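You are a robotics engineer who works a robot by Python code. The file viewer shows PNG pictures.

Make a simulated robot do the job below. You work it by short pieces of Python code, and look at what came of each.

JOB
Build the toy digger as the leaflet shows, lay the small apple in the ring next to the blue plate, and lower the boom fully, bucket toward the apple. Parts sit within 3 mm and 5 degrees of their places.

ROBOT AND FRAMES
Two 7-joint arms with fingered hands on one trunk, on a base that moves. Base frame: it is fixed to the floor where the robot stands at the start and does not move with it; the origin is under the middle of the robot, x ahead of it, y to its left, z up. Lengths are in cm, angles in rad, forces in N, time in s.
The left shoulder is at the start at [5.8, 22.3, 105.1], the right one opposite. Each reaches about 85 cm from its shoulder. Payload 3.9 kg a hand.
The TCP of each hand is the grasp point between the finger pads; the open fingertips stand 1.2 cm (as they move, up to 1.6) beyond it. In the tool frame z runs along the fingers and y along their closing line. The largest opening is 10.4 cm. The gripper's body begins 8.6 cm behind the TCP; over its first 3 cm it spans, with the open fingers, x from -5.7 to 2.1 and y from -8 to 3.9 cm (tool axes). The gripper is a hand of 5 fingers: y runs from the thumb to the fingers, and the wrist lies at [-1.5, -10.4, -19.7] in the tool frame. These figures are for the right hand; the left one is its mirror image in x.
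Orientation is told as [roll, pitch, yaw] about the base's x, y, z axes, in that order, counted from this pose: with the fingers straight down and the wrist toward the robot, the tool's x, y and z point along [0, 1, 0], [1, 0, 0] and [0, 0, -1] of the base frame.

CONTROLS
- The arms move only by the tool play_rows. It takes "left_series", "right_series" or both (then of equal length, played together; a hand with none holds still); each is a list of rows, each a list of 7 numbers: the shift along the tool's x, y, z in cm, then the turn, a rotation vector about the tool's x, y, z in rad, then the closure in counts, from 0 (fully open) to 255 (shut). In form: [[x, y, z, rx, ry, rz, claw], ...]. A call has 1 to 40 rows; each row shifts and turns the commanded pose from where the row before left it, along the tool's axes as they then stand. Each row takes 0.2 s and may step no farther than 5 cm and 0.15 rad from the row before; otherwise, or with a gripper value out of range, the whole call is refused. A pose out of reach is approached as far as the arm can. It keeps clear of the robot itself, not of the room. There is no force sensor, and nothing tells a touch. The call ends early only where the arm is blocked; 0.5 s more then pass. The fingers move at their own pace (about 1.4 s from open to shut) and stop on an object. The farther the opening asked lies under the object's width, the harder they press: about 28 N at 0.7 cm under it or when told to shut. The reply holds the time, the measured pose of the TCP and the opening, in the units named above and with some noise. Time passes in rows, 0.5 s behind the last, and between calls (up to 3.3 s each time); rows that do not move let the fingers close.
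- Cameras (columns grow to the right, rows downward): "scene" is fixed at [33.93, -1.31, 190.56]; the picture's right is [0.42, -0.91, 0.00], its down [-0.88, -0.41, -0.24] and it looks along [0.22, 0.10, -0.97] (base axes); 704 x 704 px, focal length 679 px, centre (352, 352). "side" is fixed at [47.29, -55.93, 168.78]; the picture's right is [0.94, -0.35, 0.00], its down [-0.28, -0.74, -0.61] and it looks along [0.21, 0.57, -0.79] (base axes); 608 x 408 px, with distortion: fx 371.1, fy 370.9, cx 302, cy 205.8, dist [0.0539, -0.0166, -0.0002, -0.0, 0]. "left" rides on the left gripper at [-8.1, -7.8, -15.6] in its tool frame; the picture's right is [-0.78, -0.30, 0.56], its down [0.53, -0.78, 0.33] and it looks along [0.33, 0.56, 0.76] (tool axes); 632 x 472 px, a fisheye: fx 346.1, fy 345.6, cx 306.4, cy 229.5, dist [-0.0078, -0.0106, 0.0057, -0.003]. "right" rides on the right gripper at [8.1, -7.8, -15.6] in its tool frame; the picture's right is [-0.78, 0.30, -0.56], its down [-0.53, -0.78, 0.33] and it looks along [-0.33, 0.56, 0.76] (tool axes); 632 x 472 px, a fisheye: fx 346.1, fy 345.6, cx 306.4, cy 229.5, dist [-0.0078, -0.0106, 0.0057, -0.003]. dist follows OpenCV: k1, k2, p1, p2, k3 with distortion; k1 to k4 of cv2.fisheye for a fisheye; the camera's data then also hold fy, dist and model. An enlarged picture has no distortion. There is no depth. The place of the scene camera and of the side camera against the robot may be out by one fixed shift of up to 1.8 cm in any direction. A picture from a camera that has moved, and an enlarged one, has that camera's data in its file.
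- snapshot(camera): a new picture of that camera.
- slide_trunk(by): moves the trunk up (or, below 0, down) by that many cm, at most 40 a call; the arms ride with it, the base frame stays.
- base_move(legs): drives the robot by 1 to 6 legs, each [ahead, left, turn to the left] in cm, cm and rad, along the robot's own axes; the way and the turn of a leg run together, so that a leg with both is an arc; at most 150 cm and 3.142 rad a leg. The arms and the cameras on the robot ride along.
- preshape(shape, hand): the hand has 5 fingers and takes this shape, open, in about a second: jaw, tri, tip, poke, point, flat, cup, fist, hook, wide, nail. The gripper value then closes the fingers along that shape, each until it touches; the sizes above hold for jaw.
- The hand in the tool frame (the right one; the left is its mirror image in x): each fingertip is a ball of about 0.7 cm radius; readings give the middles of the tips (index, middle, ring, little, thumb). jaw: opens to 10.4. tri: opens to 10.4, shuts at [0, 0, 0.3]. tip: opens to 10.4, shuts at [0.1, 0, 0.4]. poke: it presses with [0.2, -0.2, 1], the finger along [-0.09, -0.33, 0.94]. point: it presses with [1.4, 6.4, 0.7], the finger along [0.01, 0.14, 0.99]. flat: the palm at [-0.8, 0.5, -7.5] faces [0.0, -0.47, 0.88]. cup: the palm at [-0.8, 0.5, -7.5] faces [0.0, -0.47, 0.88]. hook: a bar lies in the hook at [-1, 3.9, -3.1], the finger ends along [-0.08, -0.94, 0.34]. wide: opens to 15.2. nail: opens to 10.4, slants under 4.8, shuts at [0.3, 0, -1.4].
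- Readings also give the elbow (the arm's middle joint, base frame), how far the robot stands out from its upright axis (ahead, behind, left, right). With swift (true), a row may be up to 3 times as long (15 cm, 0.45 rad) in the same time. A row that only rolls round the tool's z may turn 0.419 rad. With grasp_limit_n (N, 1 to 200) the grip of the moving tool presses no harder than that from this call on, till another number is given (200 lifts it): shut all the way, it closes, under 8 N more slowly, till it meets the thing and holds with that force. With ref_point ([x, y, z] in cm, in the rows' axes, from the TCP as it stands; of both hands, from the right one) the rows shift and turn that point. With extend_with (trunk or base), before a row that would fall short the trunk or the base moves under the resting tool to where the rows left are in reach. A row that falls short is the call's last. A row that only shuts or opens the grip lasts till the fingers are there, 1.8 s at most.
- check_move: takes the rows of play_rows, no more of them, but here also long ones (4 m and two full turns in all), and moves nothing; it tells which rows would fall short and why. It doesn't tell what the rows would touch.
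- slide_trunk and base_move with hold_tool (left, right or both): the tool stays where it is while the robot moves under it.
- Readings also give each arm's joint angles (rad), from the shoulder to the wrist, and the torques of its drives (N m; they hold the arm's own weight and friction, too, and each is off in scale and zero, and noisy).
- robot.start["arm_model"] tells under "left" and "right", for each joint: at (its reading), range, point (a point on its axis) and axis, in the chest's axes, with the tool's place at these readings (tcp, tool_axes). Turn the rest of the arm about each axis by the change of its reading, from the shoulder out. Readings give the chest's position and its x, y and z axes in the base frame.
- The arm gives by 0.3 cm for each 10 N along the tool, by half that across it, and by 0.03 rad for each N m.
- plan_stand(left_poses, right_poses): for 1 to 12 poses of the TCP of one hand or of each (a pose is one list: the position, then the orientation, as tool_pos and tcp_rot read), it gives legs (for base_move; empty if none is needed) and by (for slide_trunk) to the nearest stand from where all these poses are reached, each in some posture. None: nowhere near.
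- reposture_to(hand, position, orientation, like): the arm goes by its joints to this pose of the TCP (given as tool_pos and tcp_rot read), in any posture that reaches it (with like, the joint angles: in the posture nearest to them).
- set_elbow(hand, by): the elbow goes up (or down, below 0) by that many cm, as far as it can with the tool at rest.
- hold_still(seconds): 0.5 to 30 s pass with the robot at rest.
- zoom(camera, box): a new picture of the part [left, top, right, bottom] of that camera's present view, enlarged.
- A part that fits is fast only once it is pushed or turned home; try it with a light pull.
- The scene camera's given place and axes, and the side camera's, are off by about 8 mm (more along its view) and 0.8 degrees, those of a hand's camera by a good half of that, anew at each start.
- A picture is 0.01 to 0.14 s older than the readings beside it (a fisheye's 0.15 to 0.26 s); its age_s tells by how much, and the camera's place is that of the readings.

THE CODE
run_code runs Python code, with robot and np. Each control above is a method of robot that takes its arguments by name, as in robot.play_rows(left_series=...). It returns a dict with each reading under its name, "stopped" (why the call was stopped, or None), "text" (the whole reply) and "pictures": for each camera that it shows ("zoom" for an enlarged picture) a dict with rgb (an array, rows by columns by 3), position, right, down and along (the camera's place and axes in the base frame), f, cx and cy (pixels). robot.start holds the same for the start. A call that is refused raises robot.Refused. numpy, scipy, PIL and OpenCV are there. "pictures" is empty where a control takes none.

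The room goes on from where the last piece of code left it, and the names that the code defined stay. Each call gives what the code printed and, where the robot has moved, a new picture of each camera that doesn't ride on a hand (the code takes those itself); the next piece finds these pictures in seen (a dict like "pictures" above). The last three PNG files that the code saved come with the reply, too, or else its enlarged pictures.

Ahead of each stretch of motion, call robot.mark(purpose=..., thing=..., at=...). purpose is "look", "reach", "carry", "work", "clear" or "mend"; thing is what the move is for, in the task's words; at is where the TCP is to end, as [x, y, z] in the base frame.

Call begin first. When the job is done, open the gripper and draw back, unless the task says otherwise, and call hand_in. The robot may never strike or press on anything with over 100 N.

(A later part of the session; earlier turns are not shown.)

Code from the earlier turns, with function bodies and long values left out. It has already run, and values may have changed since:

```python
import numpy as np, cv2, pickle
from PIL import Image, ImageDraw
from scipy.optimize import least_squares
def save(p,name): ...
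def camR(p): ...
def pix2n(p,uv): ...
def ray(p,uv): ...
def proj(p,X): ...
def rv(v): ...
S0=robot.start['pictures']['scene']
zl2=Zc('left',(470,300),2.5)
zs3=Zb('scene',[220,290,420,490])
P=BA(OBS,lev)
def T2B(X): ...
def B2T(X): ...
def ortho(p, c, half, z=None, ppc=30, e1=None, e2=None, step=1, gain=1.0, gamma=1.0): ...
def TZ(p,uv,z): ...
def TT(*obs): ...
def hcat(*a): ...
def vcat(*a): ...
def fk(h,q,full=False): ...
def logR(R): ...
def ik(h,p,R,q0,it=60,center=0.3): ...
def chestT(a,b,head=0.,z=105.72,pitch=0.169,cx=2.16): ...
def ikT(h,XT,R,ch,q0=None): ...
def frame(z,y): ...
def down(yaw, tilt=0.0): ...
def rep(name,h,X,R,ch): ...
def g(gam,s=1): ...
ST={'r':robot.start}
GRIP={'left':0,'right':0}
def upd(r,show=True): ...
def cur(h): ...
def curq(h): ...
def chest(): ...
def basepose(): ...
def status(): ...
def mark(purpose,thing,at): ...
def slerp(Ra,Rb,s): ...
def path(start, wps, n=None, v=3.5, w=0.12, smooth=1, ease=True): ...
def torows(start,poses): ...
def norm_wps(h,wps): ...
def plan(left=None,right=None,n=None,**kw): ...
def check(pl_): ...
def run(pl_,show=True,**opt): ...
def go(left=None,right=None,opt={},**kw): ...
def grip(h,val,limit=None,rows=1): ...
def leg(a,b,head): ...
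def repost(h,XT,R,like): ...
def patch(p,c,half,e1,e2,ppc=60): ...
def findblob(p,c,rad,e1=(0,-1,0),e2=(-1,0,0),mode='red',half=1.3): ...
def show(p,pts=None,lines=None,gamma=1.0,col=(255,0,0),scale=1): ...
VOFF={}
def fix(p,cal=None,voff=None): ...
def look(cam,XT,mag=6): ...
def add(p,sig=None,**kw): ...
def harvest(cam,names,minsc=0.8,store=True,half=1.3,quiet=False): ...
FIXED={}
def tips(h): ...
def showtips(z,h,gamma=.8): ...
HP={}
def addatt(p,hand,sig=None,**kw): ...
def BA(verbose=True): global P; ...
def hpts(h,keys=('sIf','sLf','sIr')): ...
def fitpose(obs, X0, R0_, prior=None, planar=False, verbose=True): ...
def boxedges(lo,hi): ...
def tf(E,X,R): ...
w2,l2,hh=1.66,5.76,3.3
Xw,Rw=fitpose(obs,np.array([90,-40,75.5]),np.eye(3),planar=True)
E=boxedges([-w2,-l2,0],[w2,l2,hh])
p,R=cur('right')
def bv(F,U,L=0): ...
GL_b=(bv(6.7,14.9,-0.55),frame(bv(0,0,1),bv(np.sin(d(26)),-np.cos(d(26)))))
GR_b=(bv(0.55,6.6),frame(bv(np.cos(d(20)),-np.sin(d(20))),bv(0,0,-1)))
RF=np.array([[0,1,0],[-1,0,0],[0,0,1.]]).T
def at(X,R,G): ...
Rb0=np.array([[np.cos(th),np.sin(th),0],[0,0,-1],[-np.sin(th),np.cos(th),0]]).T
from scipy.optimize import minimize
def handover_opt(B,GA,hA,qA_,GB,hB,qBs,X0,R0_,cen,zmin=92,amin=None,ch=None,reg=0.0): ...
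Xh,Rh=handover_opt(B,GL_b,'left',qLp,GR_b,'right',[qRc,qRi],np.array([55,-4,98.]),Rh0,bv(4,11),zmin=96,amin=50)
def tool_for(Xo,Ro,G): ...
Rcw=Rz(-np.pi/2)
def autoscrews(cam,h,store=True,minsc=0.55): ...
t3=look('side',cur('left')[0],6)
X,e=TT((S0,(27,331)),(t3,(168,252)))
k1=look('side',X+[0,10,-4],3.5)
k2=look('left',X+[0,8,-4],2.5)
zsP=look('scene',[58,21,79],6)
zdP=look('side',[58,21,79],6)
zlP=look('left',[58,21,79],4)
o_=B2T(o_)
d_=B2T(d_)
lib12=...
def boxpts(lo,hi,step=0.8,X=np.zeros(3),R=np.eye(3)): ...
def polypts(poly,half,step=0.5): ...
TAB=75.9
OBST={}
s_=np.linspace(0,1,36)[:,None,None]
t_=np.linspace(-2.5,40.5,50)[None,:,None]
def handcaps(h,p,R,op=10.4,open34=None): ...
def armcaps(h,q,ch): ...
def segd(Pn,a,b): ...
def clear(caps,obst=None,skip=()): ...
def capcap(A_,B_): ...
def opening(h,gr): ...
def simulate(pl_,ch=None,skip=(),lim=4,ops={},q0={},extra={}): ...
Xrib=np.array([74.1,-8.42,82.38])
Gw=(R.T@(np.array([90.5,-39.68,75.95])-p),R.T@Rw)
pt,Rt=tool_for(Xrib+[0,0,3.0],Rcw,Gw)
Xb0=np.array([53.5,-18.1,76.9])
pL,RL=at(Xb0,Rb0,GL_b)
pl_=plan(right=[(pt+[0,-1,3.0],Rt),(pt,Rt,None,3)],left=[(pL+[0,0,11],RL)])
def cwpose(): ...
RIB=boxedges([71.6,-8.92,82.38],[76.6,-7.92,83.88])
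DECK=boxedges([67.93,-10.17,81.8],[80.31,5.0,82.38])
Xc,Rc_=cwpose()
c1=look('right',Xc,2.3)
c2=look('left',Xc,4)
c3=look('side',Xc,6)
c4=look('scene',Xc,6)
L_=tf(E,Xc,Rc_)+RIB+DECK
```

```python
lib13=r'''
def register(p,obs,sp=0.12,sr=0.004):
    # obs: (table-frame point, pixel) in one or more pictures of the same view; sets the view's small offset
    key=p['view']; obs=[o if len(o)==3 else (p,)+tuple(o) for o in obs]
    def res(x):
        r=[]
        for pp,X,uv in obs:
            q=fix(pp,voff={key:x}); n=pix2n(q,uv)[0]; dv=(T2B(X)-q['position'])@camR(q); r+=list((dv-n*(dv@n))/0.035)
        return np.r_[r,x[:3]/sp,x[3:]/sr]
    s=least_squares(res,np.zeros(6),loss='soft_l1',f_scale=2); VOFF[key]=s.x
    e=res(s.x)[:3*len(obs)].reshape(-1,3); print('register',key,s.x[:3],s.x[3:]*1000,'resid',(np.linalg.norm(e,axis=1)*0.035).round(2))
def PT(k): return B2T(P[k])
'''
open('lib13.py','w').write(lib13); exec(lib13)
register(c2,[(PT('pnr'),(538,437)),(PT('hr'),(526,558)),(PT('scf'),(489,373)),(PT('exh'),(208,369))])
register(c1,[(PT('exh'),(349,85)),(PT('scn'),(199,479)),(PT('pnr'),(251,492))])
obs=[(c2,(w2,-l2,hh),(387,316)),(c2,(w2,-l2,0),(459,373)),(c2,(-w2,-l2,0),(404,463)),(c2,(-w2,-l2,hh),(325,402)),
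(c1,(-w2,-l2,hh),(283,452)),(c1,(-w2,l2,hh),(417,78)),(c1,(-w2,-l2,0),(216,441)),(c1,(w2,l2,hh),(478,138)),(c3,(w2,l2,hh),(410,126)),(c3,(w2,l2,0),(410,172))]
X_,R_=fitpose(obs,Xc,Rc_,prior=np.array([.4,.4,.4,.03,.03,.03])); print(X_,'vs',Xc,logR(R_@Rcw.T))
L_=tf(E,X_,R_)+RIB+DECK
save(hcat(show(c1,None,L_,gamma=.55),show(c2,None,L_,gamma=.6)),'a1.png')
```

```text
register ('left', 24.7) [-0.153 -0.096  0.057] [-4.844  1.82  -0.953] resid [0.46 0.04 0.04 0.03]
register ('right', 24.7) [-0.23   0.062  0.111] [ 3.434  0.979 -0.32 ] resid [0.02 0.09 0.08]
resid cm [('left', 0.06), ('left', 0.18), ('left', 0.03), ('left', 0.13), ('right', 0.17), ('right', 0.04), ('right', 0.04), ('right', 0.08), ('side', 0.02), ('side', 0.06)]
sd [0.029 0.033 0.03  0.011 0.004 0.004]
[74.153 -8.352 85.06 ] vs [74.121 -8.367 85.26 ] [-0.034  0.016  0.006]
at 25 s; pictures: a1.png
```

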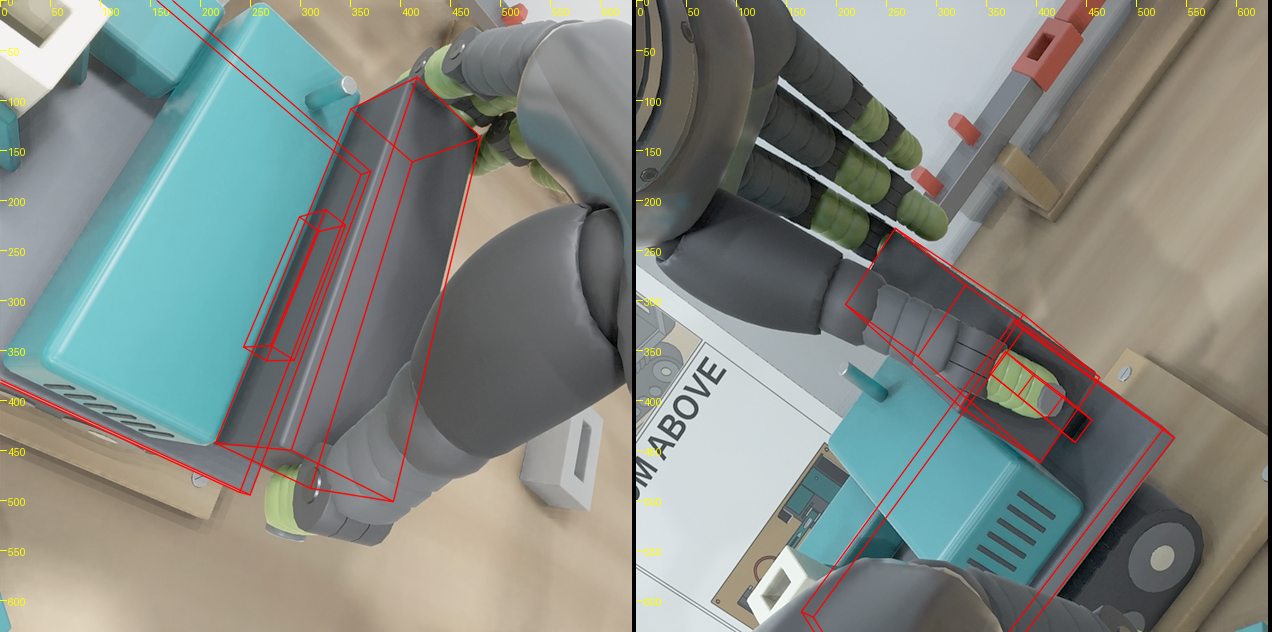

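```python
p,R=cur('right'); Rn=rv([0.012,-0.008,-0.003])@R
seat=p+(Xrib-X_)*[1,1,1]; print('seat',seat)
go(right=[(seat+[0,0,0.9],Rn)],n=5)
print('tq',ST['r']['right_joint torques'])
if abs(cur('right')[0][2]-seat[2]-0.9)<0.25:
    mark('work','counterweight',seat)
    go(right=[(seat+[0,0,-0.4],Rn)],n=5); print('tq',ST['r']['right_joint torques'])
Xc,Rc_=cwpose(); print(Xc)
c1=look('right',Xc,2.3); c2=look('left',Xrib+[-3,0,1],6); c3=look('side',Xc,6)
L_=tf(E,Xrib,Rcw)
VOFF[c2['view']]=VOFF[('left',24.7)]
save(vcat(hcat(show(c1,gamma=.55),show(c2,gamma=.5)),hcat(show(c3,None,L_,gamma=.6),show(c2,None,L_,gamma=.5))),'a1.png')
```

```text
seat [74.184 -8.318 84.32 ]
t 26.1 base [ 9.227 -8.048  0.144] chest [ 11.194  -7.64  105.72 ]
  left [48.102 -2.714 88.6  ] y [ 0.934 -0.357  0.003] z [ 0.004  0.002 -1.   ] open 10.36 q [ 1.6   0.46 -1.32  2.28  0.97 -1.6   1.22]
  right [74.096 -8.282 85.32 ] y [1.    0.005 0.016] z [ 0.017 -0.164 -0.986] open 11.24 q [ 1.62  0.35 -1.4   1.42  0.77 -1.55  1.11]
  miss right [-0.088  0.035  0.1  ] [-0.001 -0.002 -0.002]
tq [17.46, -0.1, 6.62, 1.66, -0.66, -0.06, -0.04]
t 27.4 base [ 9.214 -8.054  0.144] chest [ 10.823  -7.662 105.82 ]
  left [48.07  -2.627 88.47 ] y [ 0.934 -0.357  0.003] z [ 0.004  0.002 -1.   ] open 10.36 q [ 1.59  0.46 -1.32  2.28  0.97 -1.59  1.22]
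  right [74.065 -8.452 84.51 ] y [1.    0.009 0.03 ] z [ 0.031 -0.159 -0.987] open 11.34 q [ 1.6   0.35 -1.4   1.42  0.75 -1.53  1.11]
  miss right [-0.119 -0.135  0.59 ] [ 0.004 -0.016  0.002]
tq [12.81, -1.65, 4.53, -0.18, -0.09, 1.01, 0.1]
[73.991 -8.541 82.766]
at 27 s; pictures: scene, side, a1.png
```

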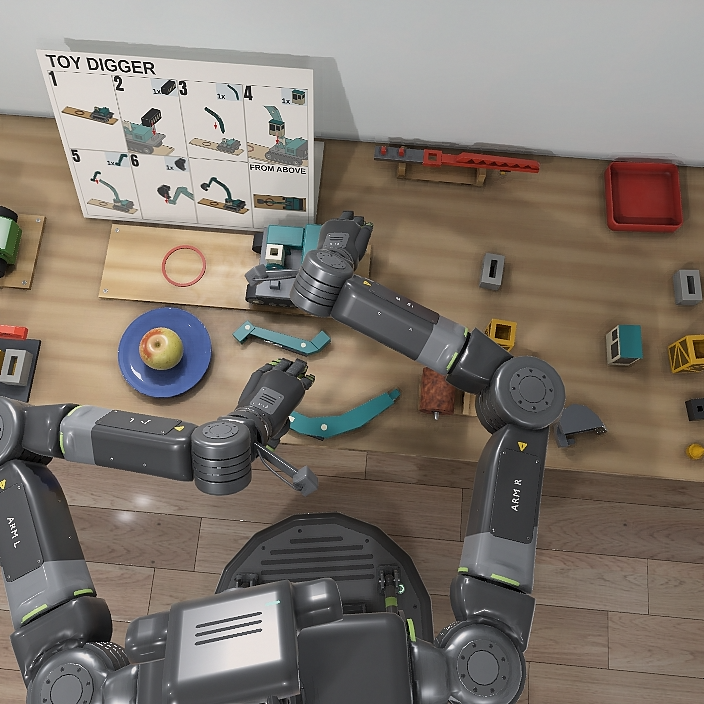

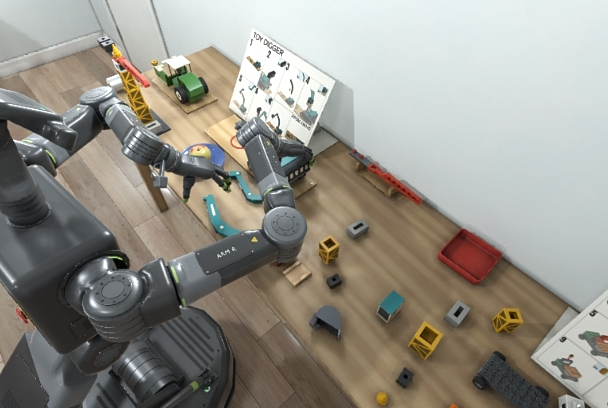

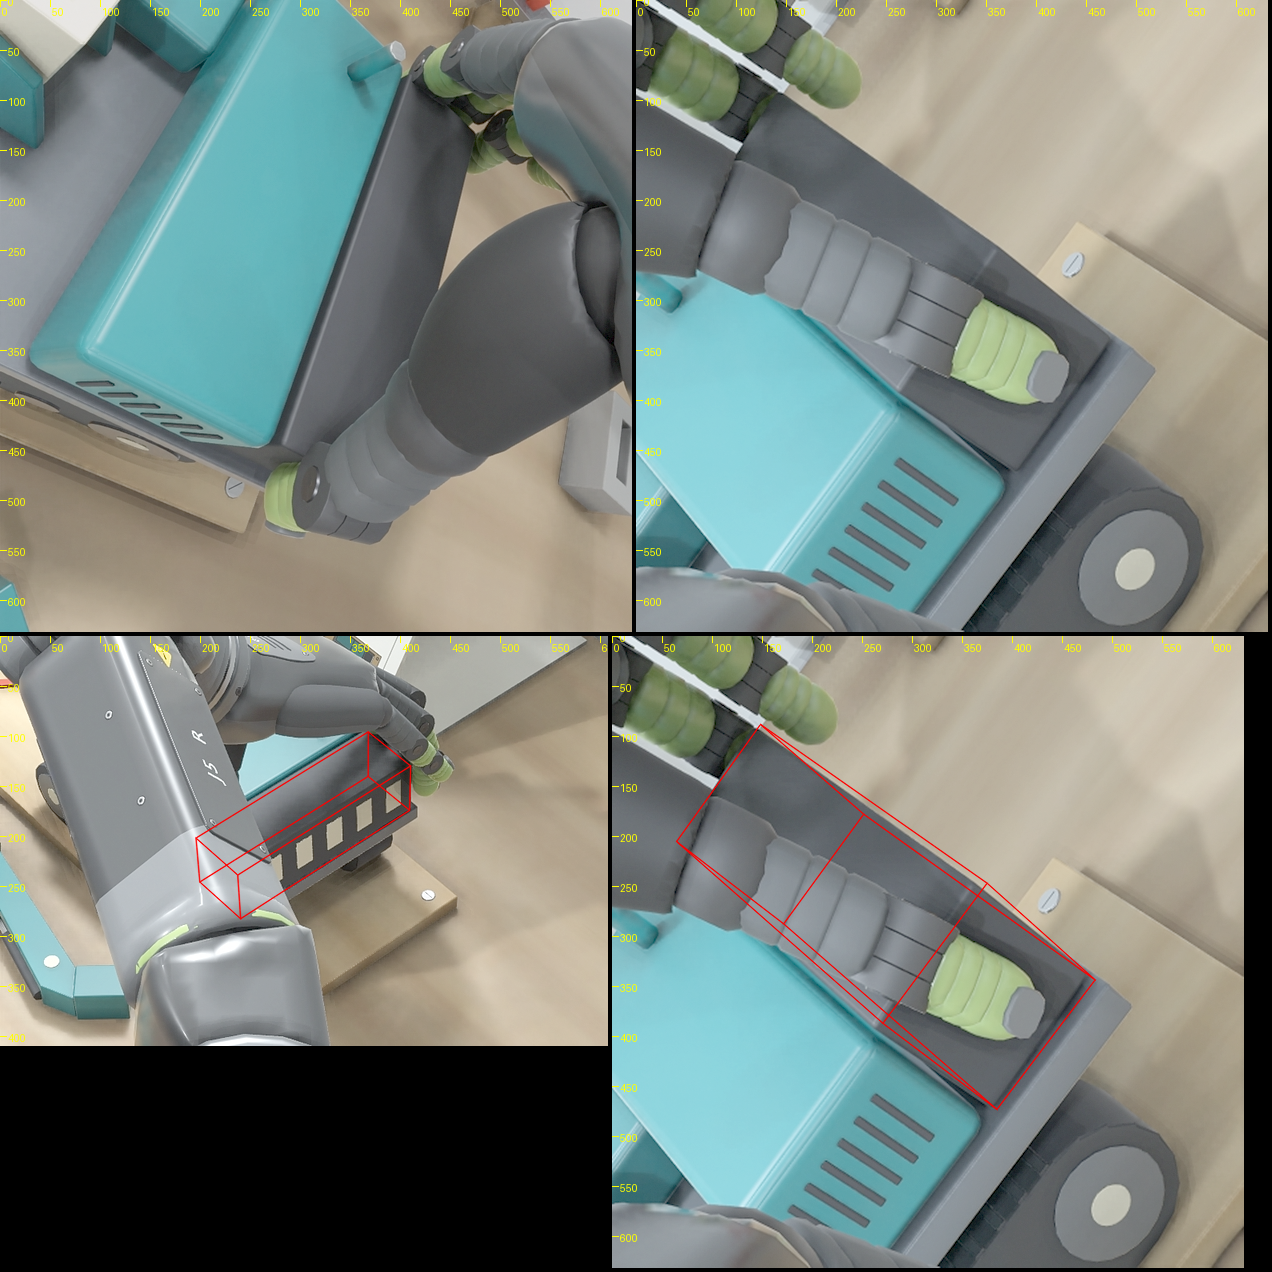

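```python
lib14=r'''
def tq(h): return np.array(ST['r'][h+'_joint torques'])
def force(h,t0):
    c,Rc=chest(); p_,R_,pts,axs=fk(h,curq(h),True); J=np.cross(axs,p_-pts)/100
    dt=tq(h)-t0; w=np.array([1,1,1,1,1.5,1.5,1.5]); F=np.linalg.lstsq(J*w[:,None],-dt*w,rcond=None)[0]
    return Rc@F   # force on the hand, table frame
def nudge(h,dv,n=3,rot=None,gr=None,show=True,**opt):
    p_,R_=cur(h); gr=GRIP[h] if gr is None else gr
    row=[*(R_.T@np.array(dv,float)/n),*(R_.T@np.array(rot if rot is not None else [0,0,0.])/n)]
    r=robot.play_rows(**{h+'_series':[[float(x) for x in row]+[int(gr)]]*n},**opt); GRIP[h]=int(gr); upd(r,False)
    if show: print('t',r['time'],h,cur(h)[0],'moved',cur(h)[0]-p_,'turned',logR(cur(h)[1]@R_.T),'open',r[h+'_opening'])
    return r
'''
open('lib14.py','w').write(lib14); exec(lib14)
t0=np.array([17.46,-0.1,6.62,1.66,-0.66,-0.06,-0.04]); print(force('right',t0))
nudge('right',[0,0,-0.45]); print(force('right',t0))
c2=look('left',Xrib+[-3,0,1],6); c3=look('side',Xc,6); VOFF[c2['view']]=VOFF[('left',24.7)]
save(hcat(show(c2,gamma=.5),show(c2,None,L_,gamma=.5)),'a1.png')
```

```text
[-7.113 -4.903 10.782]
t 28.4 right [74.187 -8.327 84.4  ] moved [ 0.122  0.125 -0.11 ] turned [ 0.005 -0.006  0.   ] open 11.42
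[-7.39  -4.919 17.123]
at 28 s; pictures: scene, side, a1.png
```

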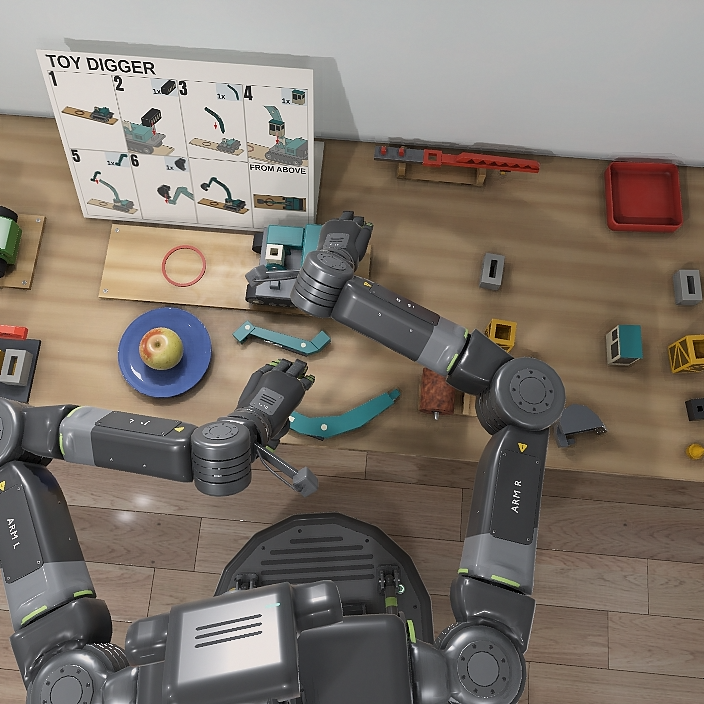

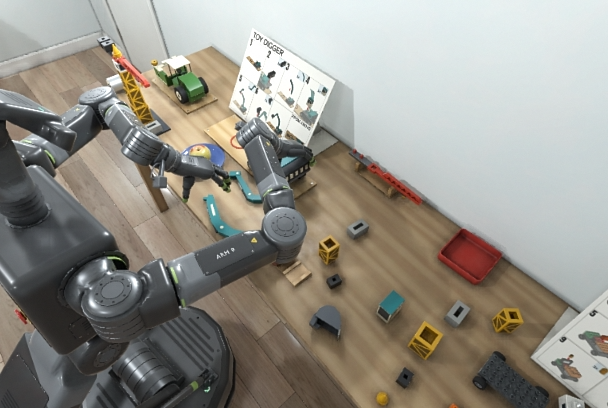

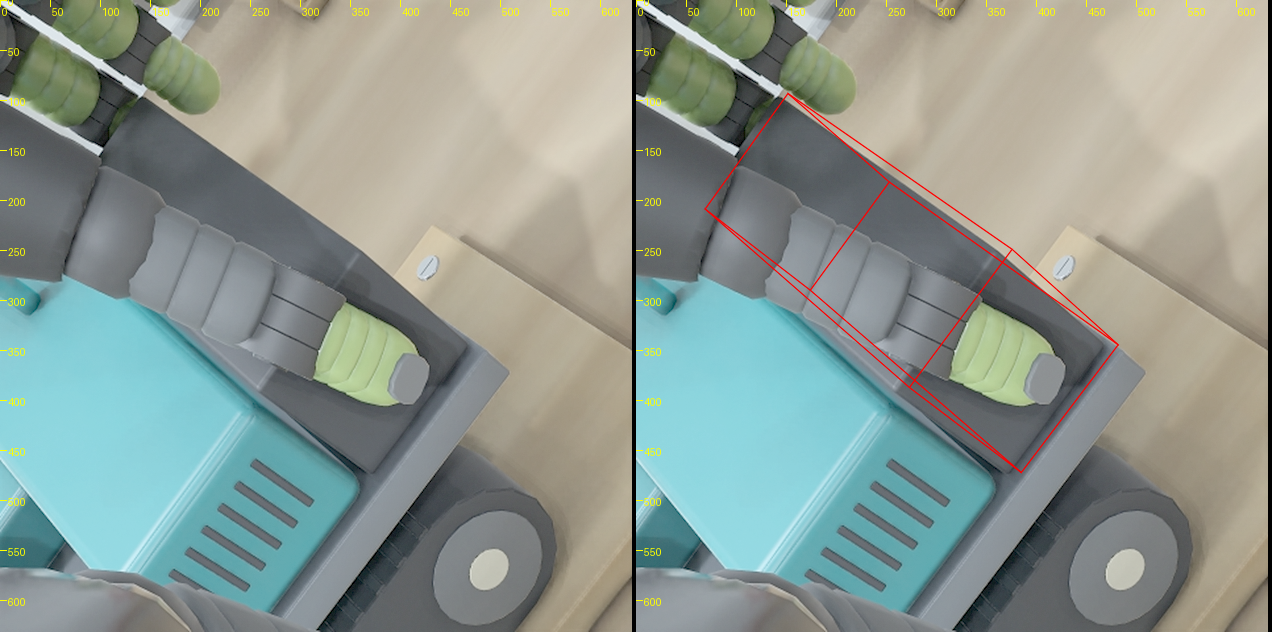

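```python
register(c2,[(PT('pnr')-[0,0,0.6],(509,372)),(PT('hr'),(489,569)),(PT('scf'),(428,267.5))],sp=0.25,sr=0.008)
def crop(a,box,s=3):
    a=a['rgb'] if isinstance(a,dict) else a
    return cv2.resize(a[box[1]:box[3],box[0]:box[2]].astype(np.uint8),None,fx=s,fy=s,interpolation=cv2.INTER_CUBIC)
im=ortho(c2,[68.34,-7,83],(4.5,3.2),ppc=110,e1=[0,-1,0],e2=[0,0,1],step=.5,gamma=.5)
save(vcat(im,ortho(look('side',[78,-10,83],6),[77,-10.08,83.5],(4.5,3.2),ppc=110,e1=[1,0,0],e2=[0,0,1],step=.5,gamma=.5)),'a1.png')
```

```text
register ('left', 28.4) [-0.171 -0.064 -0.012] [-1.252  4.104 -0.052] resid [0.03 0.01 0.02]
at 28 s; pictures: a1.png
```

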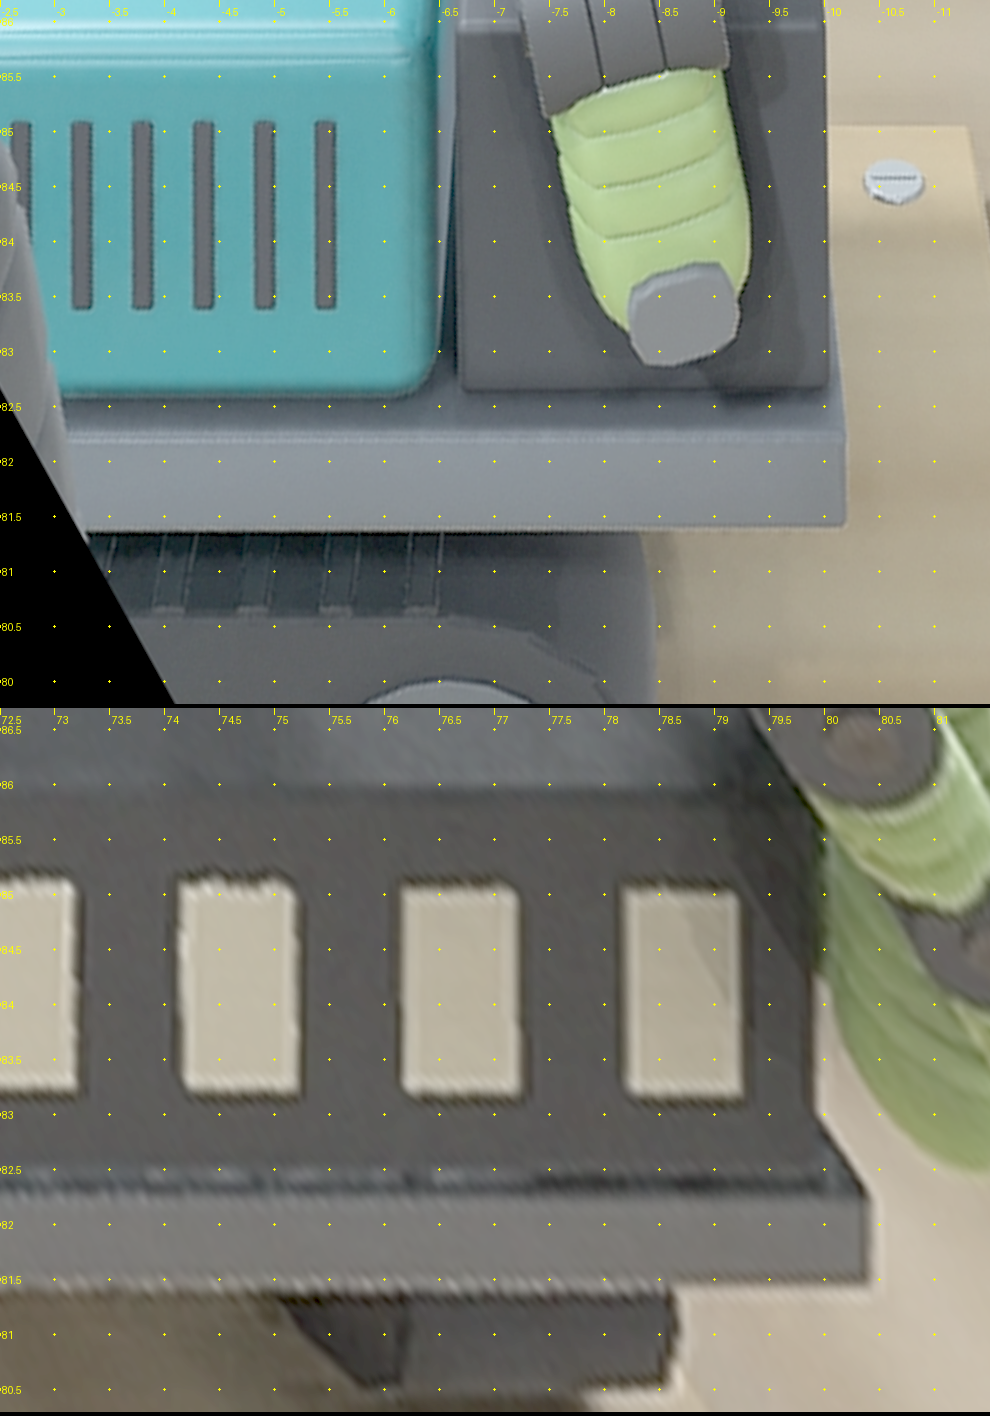

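```python
nudge('right',[0,0,1.3],n=4); print(force('right',t0),tq('right'))
c2=look('left',Xrib+[-3,0,1],6); c3=look('side',[78,-10,83],6)
save(vcat(hcat(show(c2,gamma=.5)),ortho(c3,[77,-10.08,83.5],(4.5,3.2),ppc=110,e1=[1,0,0],e2=[0,0,1],step=.5,gamma=.5)),'a1.png')
```

```text
t 29.7 right [73.91  -8.554 84.64 ] moved [-0.277 -0.227  0.24 ] turned [-0.008  0.026 -0.001] open 11.05
[-14.106  -5.729   0.735] [20.22 -1.01  8.   -0.88 -2.57  1.92  0.24]
at 30 s; pictures: scene, side, a1.png
```

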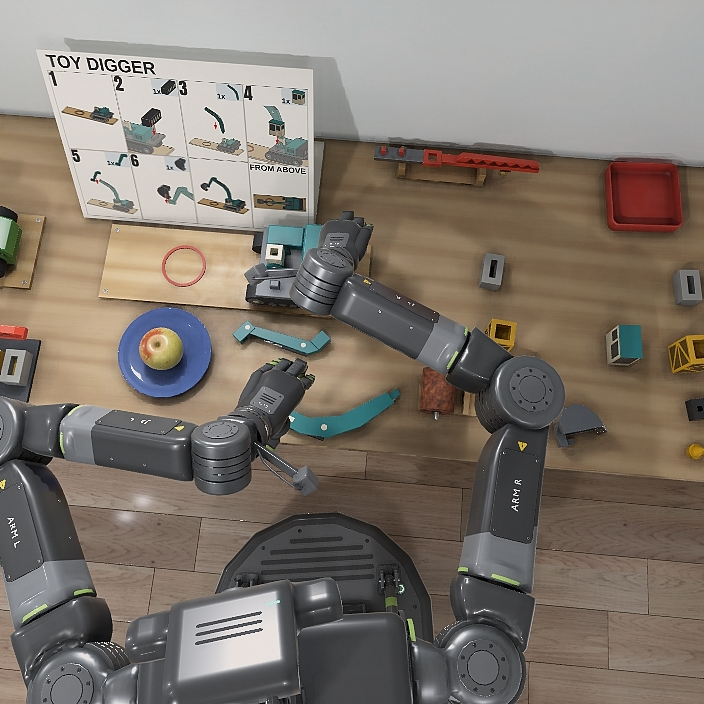

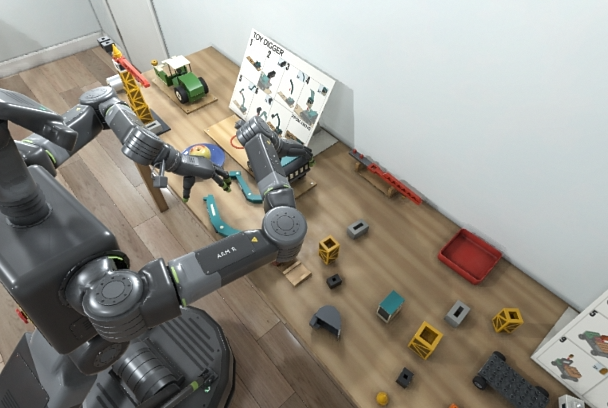

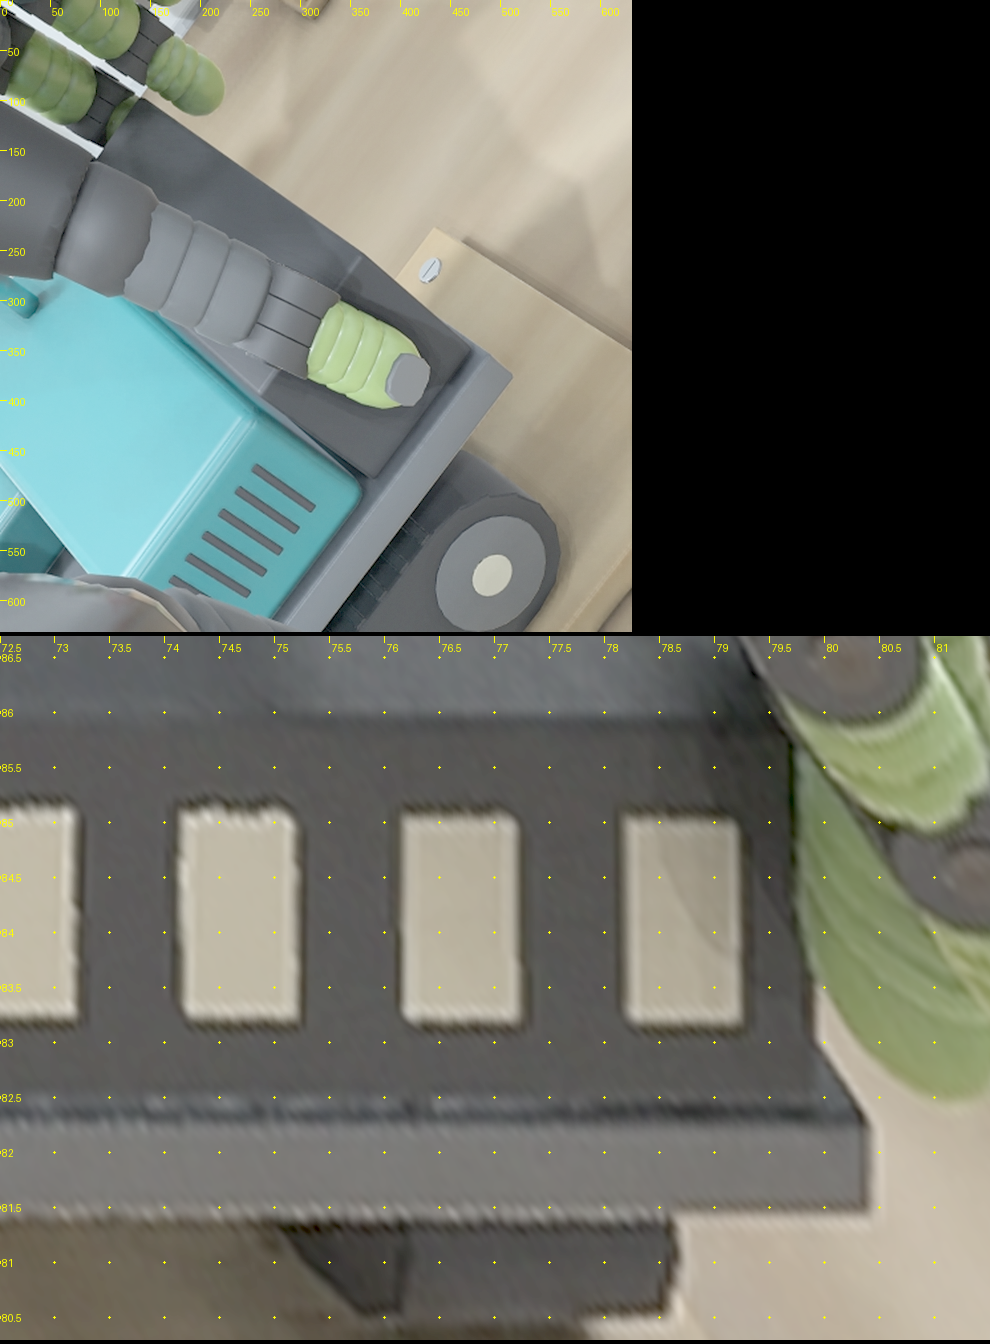

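```python
BOOM=[(1.05,0),(-1.05,0),(-0.76,6.96),(1.33,12.58),(4.6,15.54),(12.11,18.96),(15.0,19.0),(14.93,17.58),(5.68,12.81),(2.78,8.53)]
BOOMP=np.vstack([polypts(BOOM,1.0),boxpts([-.5,-.5,-1.5],[.5,.5,0],.5),boxpts([13.1,-.5,19],[14.1,.5,20.4],.5)])
OBST['cw']=boxpts([68.35,-10.1,82.5],[79.9,-6.7,85.9],.5)
B=basepose(); ch=chest()
Xb1=np.array([74.24,2.8,86.76])
qLp=ikT('left',*at(Xb0,Rb0,GL_b),ch,curq('left'))[0]; qRi=ikT('right',*at(Xb1,RF,GR_b),ch,curq('right'))[0]; qRc=curq('right')
def handover_opt(GA,hA,qA_,GB,hB,qBs,C0,R0_,cen,sig,ch=None,w=0.15,RW=0.0):
    ch=ch or chest(); st={'A':np.array(qA_),'B':np.array(qBs[0])}
    def cost(x,v=False):
        R=rv(x[3:])@R0_; C=C0+x[:3]*20; X=C-R@cen
        qa,ea,ma,ela=ikT(hA,*at(X,R,GA),ch,st['A']); qb,eb,mb,elb=ikT(hB,*at(X,R,GB),ch,st['B'])
        if ea<0.01: st['A']=qa
        if eb<0.01: st['B']=qb
        c=ea+eb+w*np.sum((qa-qA_)**2)+sum(w*np.sum((qb-q)**2) for q in qBs)+6*max(0,0.55-ma)**2+6*max(0,0.55-mb)**2+np.sum(((C-C0)/sig)**2)*0.1+RW*np.sum(x[3:]**2)
        c+=2*max(0,0.5+qa[5])**2+2*max(0,0.5+qb[5])**2
        if v: print('C',C,'F',R[:,0],'L',R[:,1],'U',R[:,2]); print(hA,qa.round(2),round(ma,2),ela.round(0),hB,qb.round(2),round(mb,2),elb.round(0),'cost',c); return X,R
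        return c
    s=minimize(cost,np.zeros(6),method='Powell',options=dict(maxfev=400,xtol=0.02,ftol=0.005))
    return cost(s.x,True)
Xh,Rh=handover_opt(GL_b,'left',qLp,GR_b,'right',[qRc,qRi],np.array([56,-3,99.]),Rh,bv(4,11),np.array([2.5,5,2.]))
pl,Rl=at(Xh,Rh,GL_b); pr_,Rr_=at(Xh,Rh,GR_b); print(pl,Rl,pr_,Rr_,sep='\n')
BW={'boom':Xh+BOOMP@Rh.T}; print('boom range',BW['boom'].min(0),BW['boom'].max(0))
cl=handcaps('left',pl,Rl,2.8,10.4); cr=handcaps('right',pr_,Rr_,6,10.4)
print(capcap(cl,cr),clear([c for c in cr if 'tip' not in c[0]],BW),clear([c for c in cl if 'tip' not in c[0]],BW))
print('left cam',pl+Rl@[-8.1,-7.8,-15.6],'right cam',pr_+Rr_@[8.1,-7.8,-15.6])
```

```text
C [56.133 -0.981 98.806] F [-0.119  0.368 -0.922] L [-0.606 -0.763 -0.226] U [-0.787  0.532  0.314]
left [ 1.44  0.7  -1.04  1.61  2.12 -1.36  1.15] 0.64 [34. 38. 99.] right [ 1.89  0.72 -1.35  1.97  1.33 -1.08  0.6 ] 0.54 [ 46. -45. 110.] cost 0.9549435855640839
[53.077  2.506 97.665]
[[-0.452  0.655 -0.606]
 [ 0.564 -0.316 -0.763]
 [-0.691 -0.686 -0.226]]
[ 60.005  -4.591 100.605]
[[-0.78   0.606  0.157]
 [ 0.626  0.763  0.164]
 [-0.02   0.226 -0.974]]
boom range [47.232 -9.665 90.568] [ 66.805   8.117 102.152]
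(np.float64(5.8), 'index', 'indextip') {'boom': (np.float64(1.6234285246005737), 'thumb')} {'boom': (np.float64(0.4123763018412593), 'index')}
left cam [ 61.082  12.304 112.148] right cam [ 46.513  -8.035 113.868]
at 30 s; pictures: none, as the robot has not moved
```

```python
CR=np.vstack([np.linspace([53.3,31.6,103.3],[53.3,60,103.3],15)])
def cranegap(h,q,ch): return min(segd(CR,a,b).min()-r-1.8 for n,a,b,r in armcaps(h,q,ch))
def handover_opt(GA,hA,qA_,GB,hB,qBs,C0,R0_,cen,sig,ch=None,w=0.15,RW=0.0,extra=None):
    ch=ch or chest(); st={'A':np.array(qA_),'B':np.array(qBs[0])}
    def cost(x,v=False):
        R=rv(x[3:])@R0_; C=C0+x[:3]*20; X=C-R@cen
        qa,ea,ma,ela=ikT(hA,*at(X,R,GA),ch,st['A']); qb,eb,mb,elb=ikT(hB,*at(X,R,GB),ch,st['B'])
        if ea<0.01: st['A']=qa
        if eb<0.01: st['B']=qb
        c=ea+eb+w*np.sum((qa-qA_)**2)+sum(w*np.sum((qb-q)**2) for q in qBs)+6*max(0,0.55-ma)**2+6*max(0,0.55-mb)**2+np.sum(((C-C0)/sig)**2)*0.1+RW*np.sum(x[3:]**2)
        c+=2*max(0,0.5+qa[5])**2+2*max(0,0.5+qb[5])**2
        gap=cranegap('left',qa if hA=='left' else qb,ch); c+=0.05*max(0,9-gap)**2
        if extra: c+=extra(X,R)
        if v: print('C',C,'F',R[:,0],'L',R[:,1],'U',R[:,2],'crane',gap); print(hA,qa.round(2),round(ma,2),ela.round(0),hB,qb.round(2),round(mb,2),elb.round(0),'cost',c); return X,R
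        return c
    s=minimize(cost,np.zeros(6),method='Powell',options=dict(maxfev=500,xtol=0.02,ftol=0.003))
    return cost(s.x,True)
Xh,Rh=handover_opt(GL_b,'left',qLp,GR_b,'right',[qRc,qRi],np.array([55,-9,99.]),Rh,bv(4,11),np.array([2.5,6,2.]))
pl,Rl=at(Xh,Rh,GL_b); pr_,Rr_=at(Xh,Rh,GR_b); print(pl,Rl,pr_,Rr_,sep='\n')
BW={'boom':Xh+BOOMP@Rh.T}; print('boom range',BW['boom'].min(0),BW['boom'].max(0))
print('left cam',pl+Rl@[-8.1,-7.8,-15.6],'right cam',pr_+Rr_@[8.1,-7.8,-15.6])
```

```text
C [ 55.251 -10.425  98.805] F [-0.039  0.004 -0.999] L [-0.58  -0.814  0.019] U [-0.814  0.58   0.034] crane 9.235884106702766
left [ 1.    0.4  -0.69  1.7   1.87 -1.2   1.12] 0.8 [33. 30. 86.] right [ 2.08  0.78 -1.42  2.02  1.44 -1.36  0.38] 0.5 [ 44. -47. 114.] cost 1.2105580020212356
[52.293 -7.701 96.23 ]
[[-0.391  0.714 -0.58 ]
 [ 0.258 -0.52  -0.814]
 [-0.883 -0.469  0.019]]
[ 58.964 -12.994 102.103]
[[-0.778  0.58   0.242]
 [ 0.547  0.814 -0.194]
 [-0.31  -0.019 -0.951]]
boom range [ 46.923 -18.108  88.067] [ 65.884  -4.517 103.497]
left cam [ 58.943   6.963 106.744] right cam [ 44.364 -11.881 114.57 ]
at 30 s; pictures: none, as the robot has not moved
```

```python
p,R=cur('right'); Wp=pr_-5.5*Rr_[:,2]+[2,-7,0]
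pl_=plan(right=[(p+[0,-0.3,4.5],R,30,2.0),(Wp,Rr_,30)],v=3.5); 
GRIP['right']=30; pl_=plan(right=[(p+[0,-0.3,4.5],R,30,2.0),(Wp,Rr_,30)],v=3.5); simulate(pl_,ops={'right':13.3})
mark('clear','counterweight',Wp)
grip('right',30,rows=2)
p,R=cur('right'); pl_=plan(right=[(p+[0,-0.3,4.5],R,30,2.0),(Wp,Rr_,30)],v=3.5); run(pl_)
zz=look('scene',[74,-5,84],6); zs=look('side',[74,-7,84],6); save(hcat(show(zz,None,L_,gamma=.7),show(zs,None,L_,gamma=.7)),'a1.png')
```

```text
sim right 13 rows err 0.00 margin 0.54 [ 2.15  0.9  -1.35  1.94  1.58 -1.44  0.19] elbow [ 41. -51. 114.]
  near: {('right', 'digger'): (0.6, 'index', 0), ('right', 'cw'): (0.3, 'index', 0)} arm-arm (np.float64(8.4), 'palm', 'wrist', 0)
grip right open 13.48 [[0.59, 7.45, -0.76], [-1.07, 7.43, -0.56], [-2.73, 7.5, -0.85], [-4.38, 7.12, -2.97], [-0.09, -7.44, -0.78]]
t 34.4 base [ 9.218 -8.044  0.144] chest [ 11.2    -7.653 105.43 ]
  left [48.081 -2.856 88.46 ] y [ 0.934 -0.357  0.001] z [ 0.002  0.002 -1.   ] open 10.36 q [ 1.62  0.46 -1.32  2.28  0.99 -1.6   1.23]
  right [ 59.652 -18.974 107.24 ] y [ 0.58   0.814 -0.013] z [ 0.245 -0.19  -0.951] open 13.47 q [ 1.93  0.85 -1.04  1.95  1.49 -1.62  0.19]
  miss right [ 0.019 -0.049 -0.092] [ 0.005 -0.003 -0.   ]
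at 34 s; pictures: scene, side, a1.png
```

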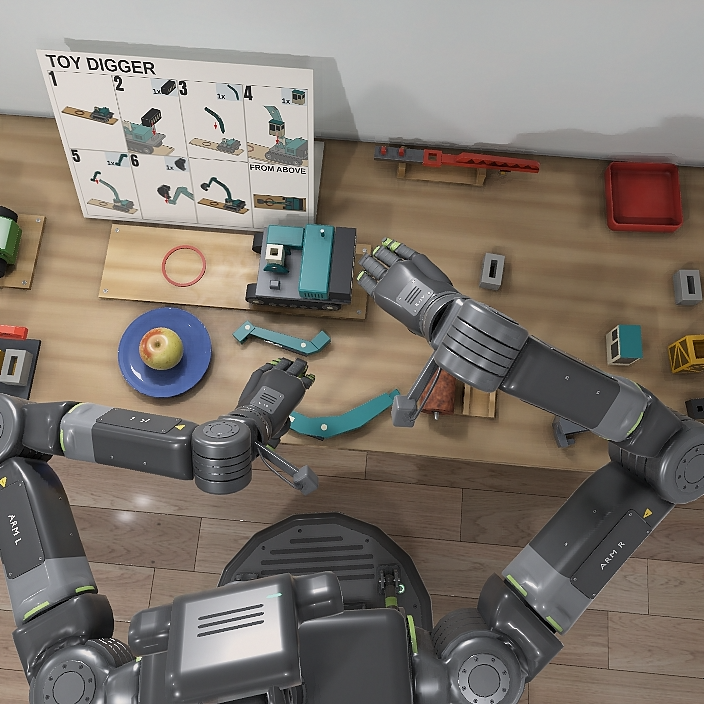

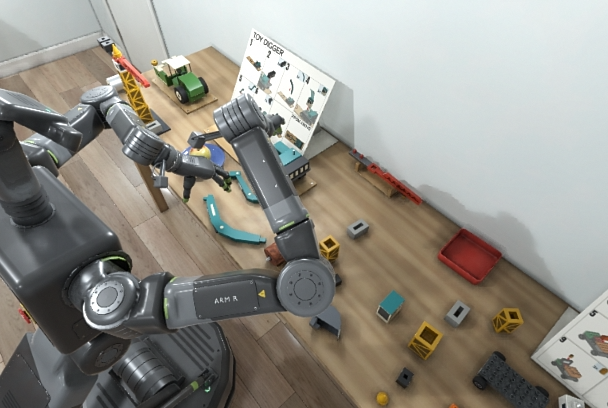

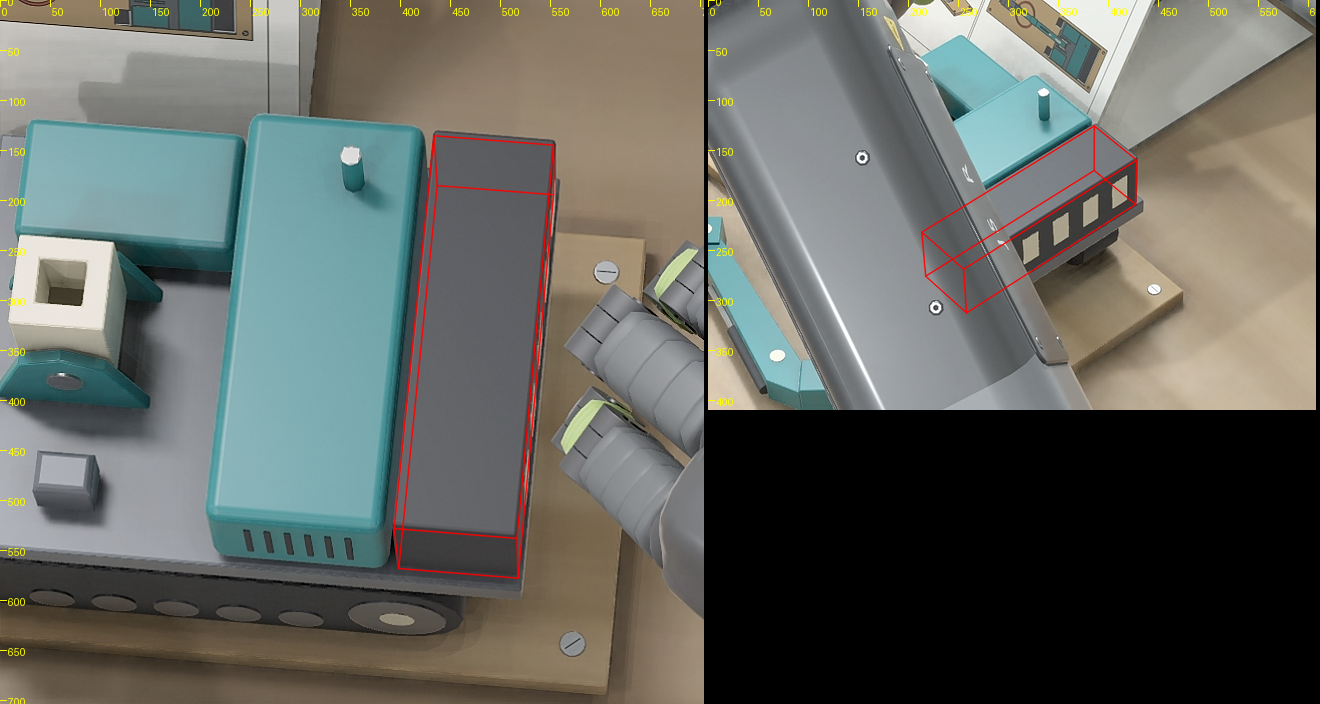

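```python
mark('reach','boom',pL)
r=upd(robot.preshape(shape='tri',hand='left'),False); print(r['left_fingertips'],r['left_opening']); GRIP['left']=0
r=upd(robot.preshape(shape='tri',hand='right'),False); print(r['right_fingertips'],r['right_opening']); GRIP['right']=0
harvest('left',['d1','d2','db','scn','scf','sln'],quiet=True,minsc=0.85); harvest('right',['d1','d2','db','scn','scf','sln'],quiet=True,minsc=0.85)
BA(verbose=False); print(PT('db'),PT('sfl'),PT('snr'),VOFF[('left',ST['r']['time'])])
def orthoP(p,X,R,c,half,L=-1.0,ppc=50,**kw):
    # view of the part's face L, in its own F,U coordinates (grid = part coordinates)
    hx,hy=half; W=int(2*hx*ppc); H=int(2*hy*ppc)
    xs=c[0]+(np.arange(W)+.5)/ppc-hx; ys=c[1]+hy-(np.arange(H)+.5)/ppc
    M=np.stack(np.broadcast_arrays(xs[None,:],np.array(L),ys[:,None]),-1)
    uv=proj(fix(p),T2B(X+M.reshape(-1,3)@R.T)).reshape(H,W,2).astype(np.float32)
    im=cv2.remap(p['rgb'].astype(np.uint8),uv[...,0],uv[...,1],cv2.INTER_CUBIC); im=(255*(im/255.)**kw.get('gamma',1)).astype(np.uint8)
    I=Image.fromarray(im); D=ImageDraw.Draw(I); st=kw.get('step',1)
    f=lambda F,U:((F-c[0]+hx)*ppc-.5,(c[1]+hy-U)*ppc-.5)
    for F in np.arange(np.ceil((c[0]-hx)/st)*st,c[0]+hx,st):
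        D.text((f(F,0)[0]+2,2),'%g'%F,fill=(255,255,0))
        for U in np.arange(np.ceil((c[1]-hy)/st)*st,c[1]+hy,st):
            x,y=f(F,U); D.point([(x,y),(x+1,y),(x-1,y),(x,y+1),(x,y-1)],fill=(255,255,0))
    for U in np.arange(np.ceil((c[1]-hy)/st)*st,c[1]+hy,st): D.text((2,f(0,U)[1]-5),'%g'%U,fill=(255,255,0))
    for poly in kw.get('polys',[]): D.line([f(*q) for q in list(poly)+[poly[0]]],fill=(255,0,0))
    return np.array(I)
zt=PT('db')[2]-0.02; Xb0=TZ(zs3,(600,378.5),zt)-[0,0,1.0]; print(Xb0)
save(hcat(orthoP(zs3,Xb0,Rb0,(7,9.5),(9,12),ppc=42,polys=[BOOM]),orthoP(zl2,Xb0,Rb0,(7,9.5),(9,12),ppc=42,polys=[BOOM])),'a1.png')
b1=look('left',at(Xb0,Rb0,(bv(0,0),np.eye(3)))[0],6); b2=look('left',Xb0+Rb0@bv(13,18),4); b3=look('right',Xb0+Rb0@bv(0,2),6)
save(hcat(orthoP(b1,Xb0,Rb0,(0,0),(2.5,2.5),L=-0.5,ppc=110,step=.5),orthoP(zs3,Xb0,Rb0,(0,0),(2.5,2.5),L=-0.5,ppc=110,step=.5),orthoP(zl2,Xb0,Rb0,(13.6,19),(2.5,2.5),L=-0.5,ppc=110,step=.5)),'a2.png')
save(hcat(show(b1),show(b2)),'a3.png')
```

```text
[[-0.82, 5.73, 0.32], [0.9, 5.88, 0.37], [2.53, -0.71, -5.09], [3.61, -0.93, -5.6], [0.01, -5.89, 0.1]] 10.25
[[0.92, 5.85, 0.34], [-0.88, 6.0, 0.41], [-2.57, -0.73, -5.28], [-3.66, -0.8, -5.75], [0.1, -6.04, 0.22]] 9.92
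left d2 score 0.99 off [-0.025 -0.058  0.   ]
left db score 0.99 off [-0.008 -0.058  0.   ]
left scn score 0.91 off [ 0.025 -0.058  0.   ]
left scf score 0.91 off [-0.008 -0.042  0.   ]
right d1 score 1.00 off [0.058 0.158 0.   ]
right d2 score 0.99 off [0.042 0.108 0.   ]
right db score 1.00 off [-0.008  0.075  0.   ]
right scn score 0.95 off [0.092 0.075 0.   ]
right scf score 0.95 off [0.175 0.108 0.   ]
right sln score 0.95 off [0.092 0.375 0.   ]
[47.571 -7.55  77.889] [75.518  4.028 86.771] [72.988  1.533 86.769] [-0.007  0.013  0.019 -0.    -0.     0.001]
[ 53.491 -18.146  76.869]
at 36 s; pictures: scene, side, a1.png, a2.png, a3.png
```

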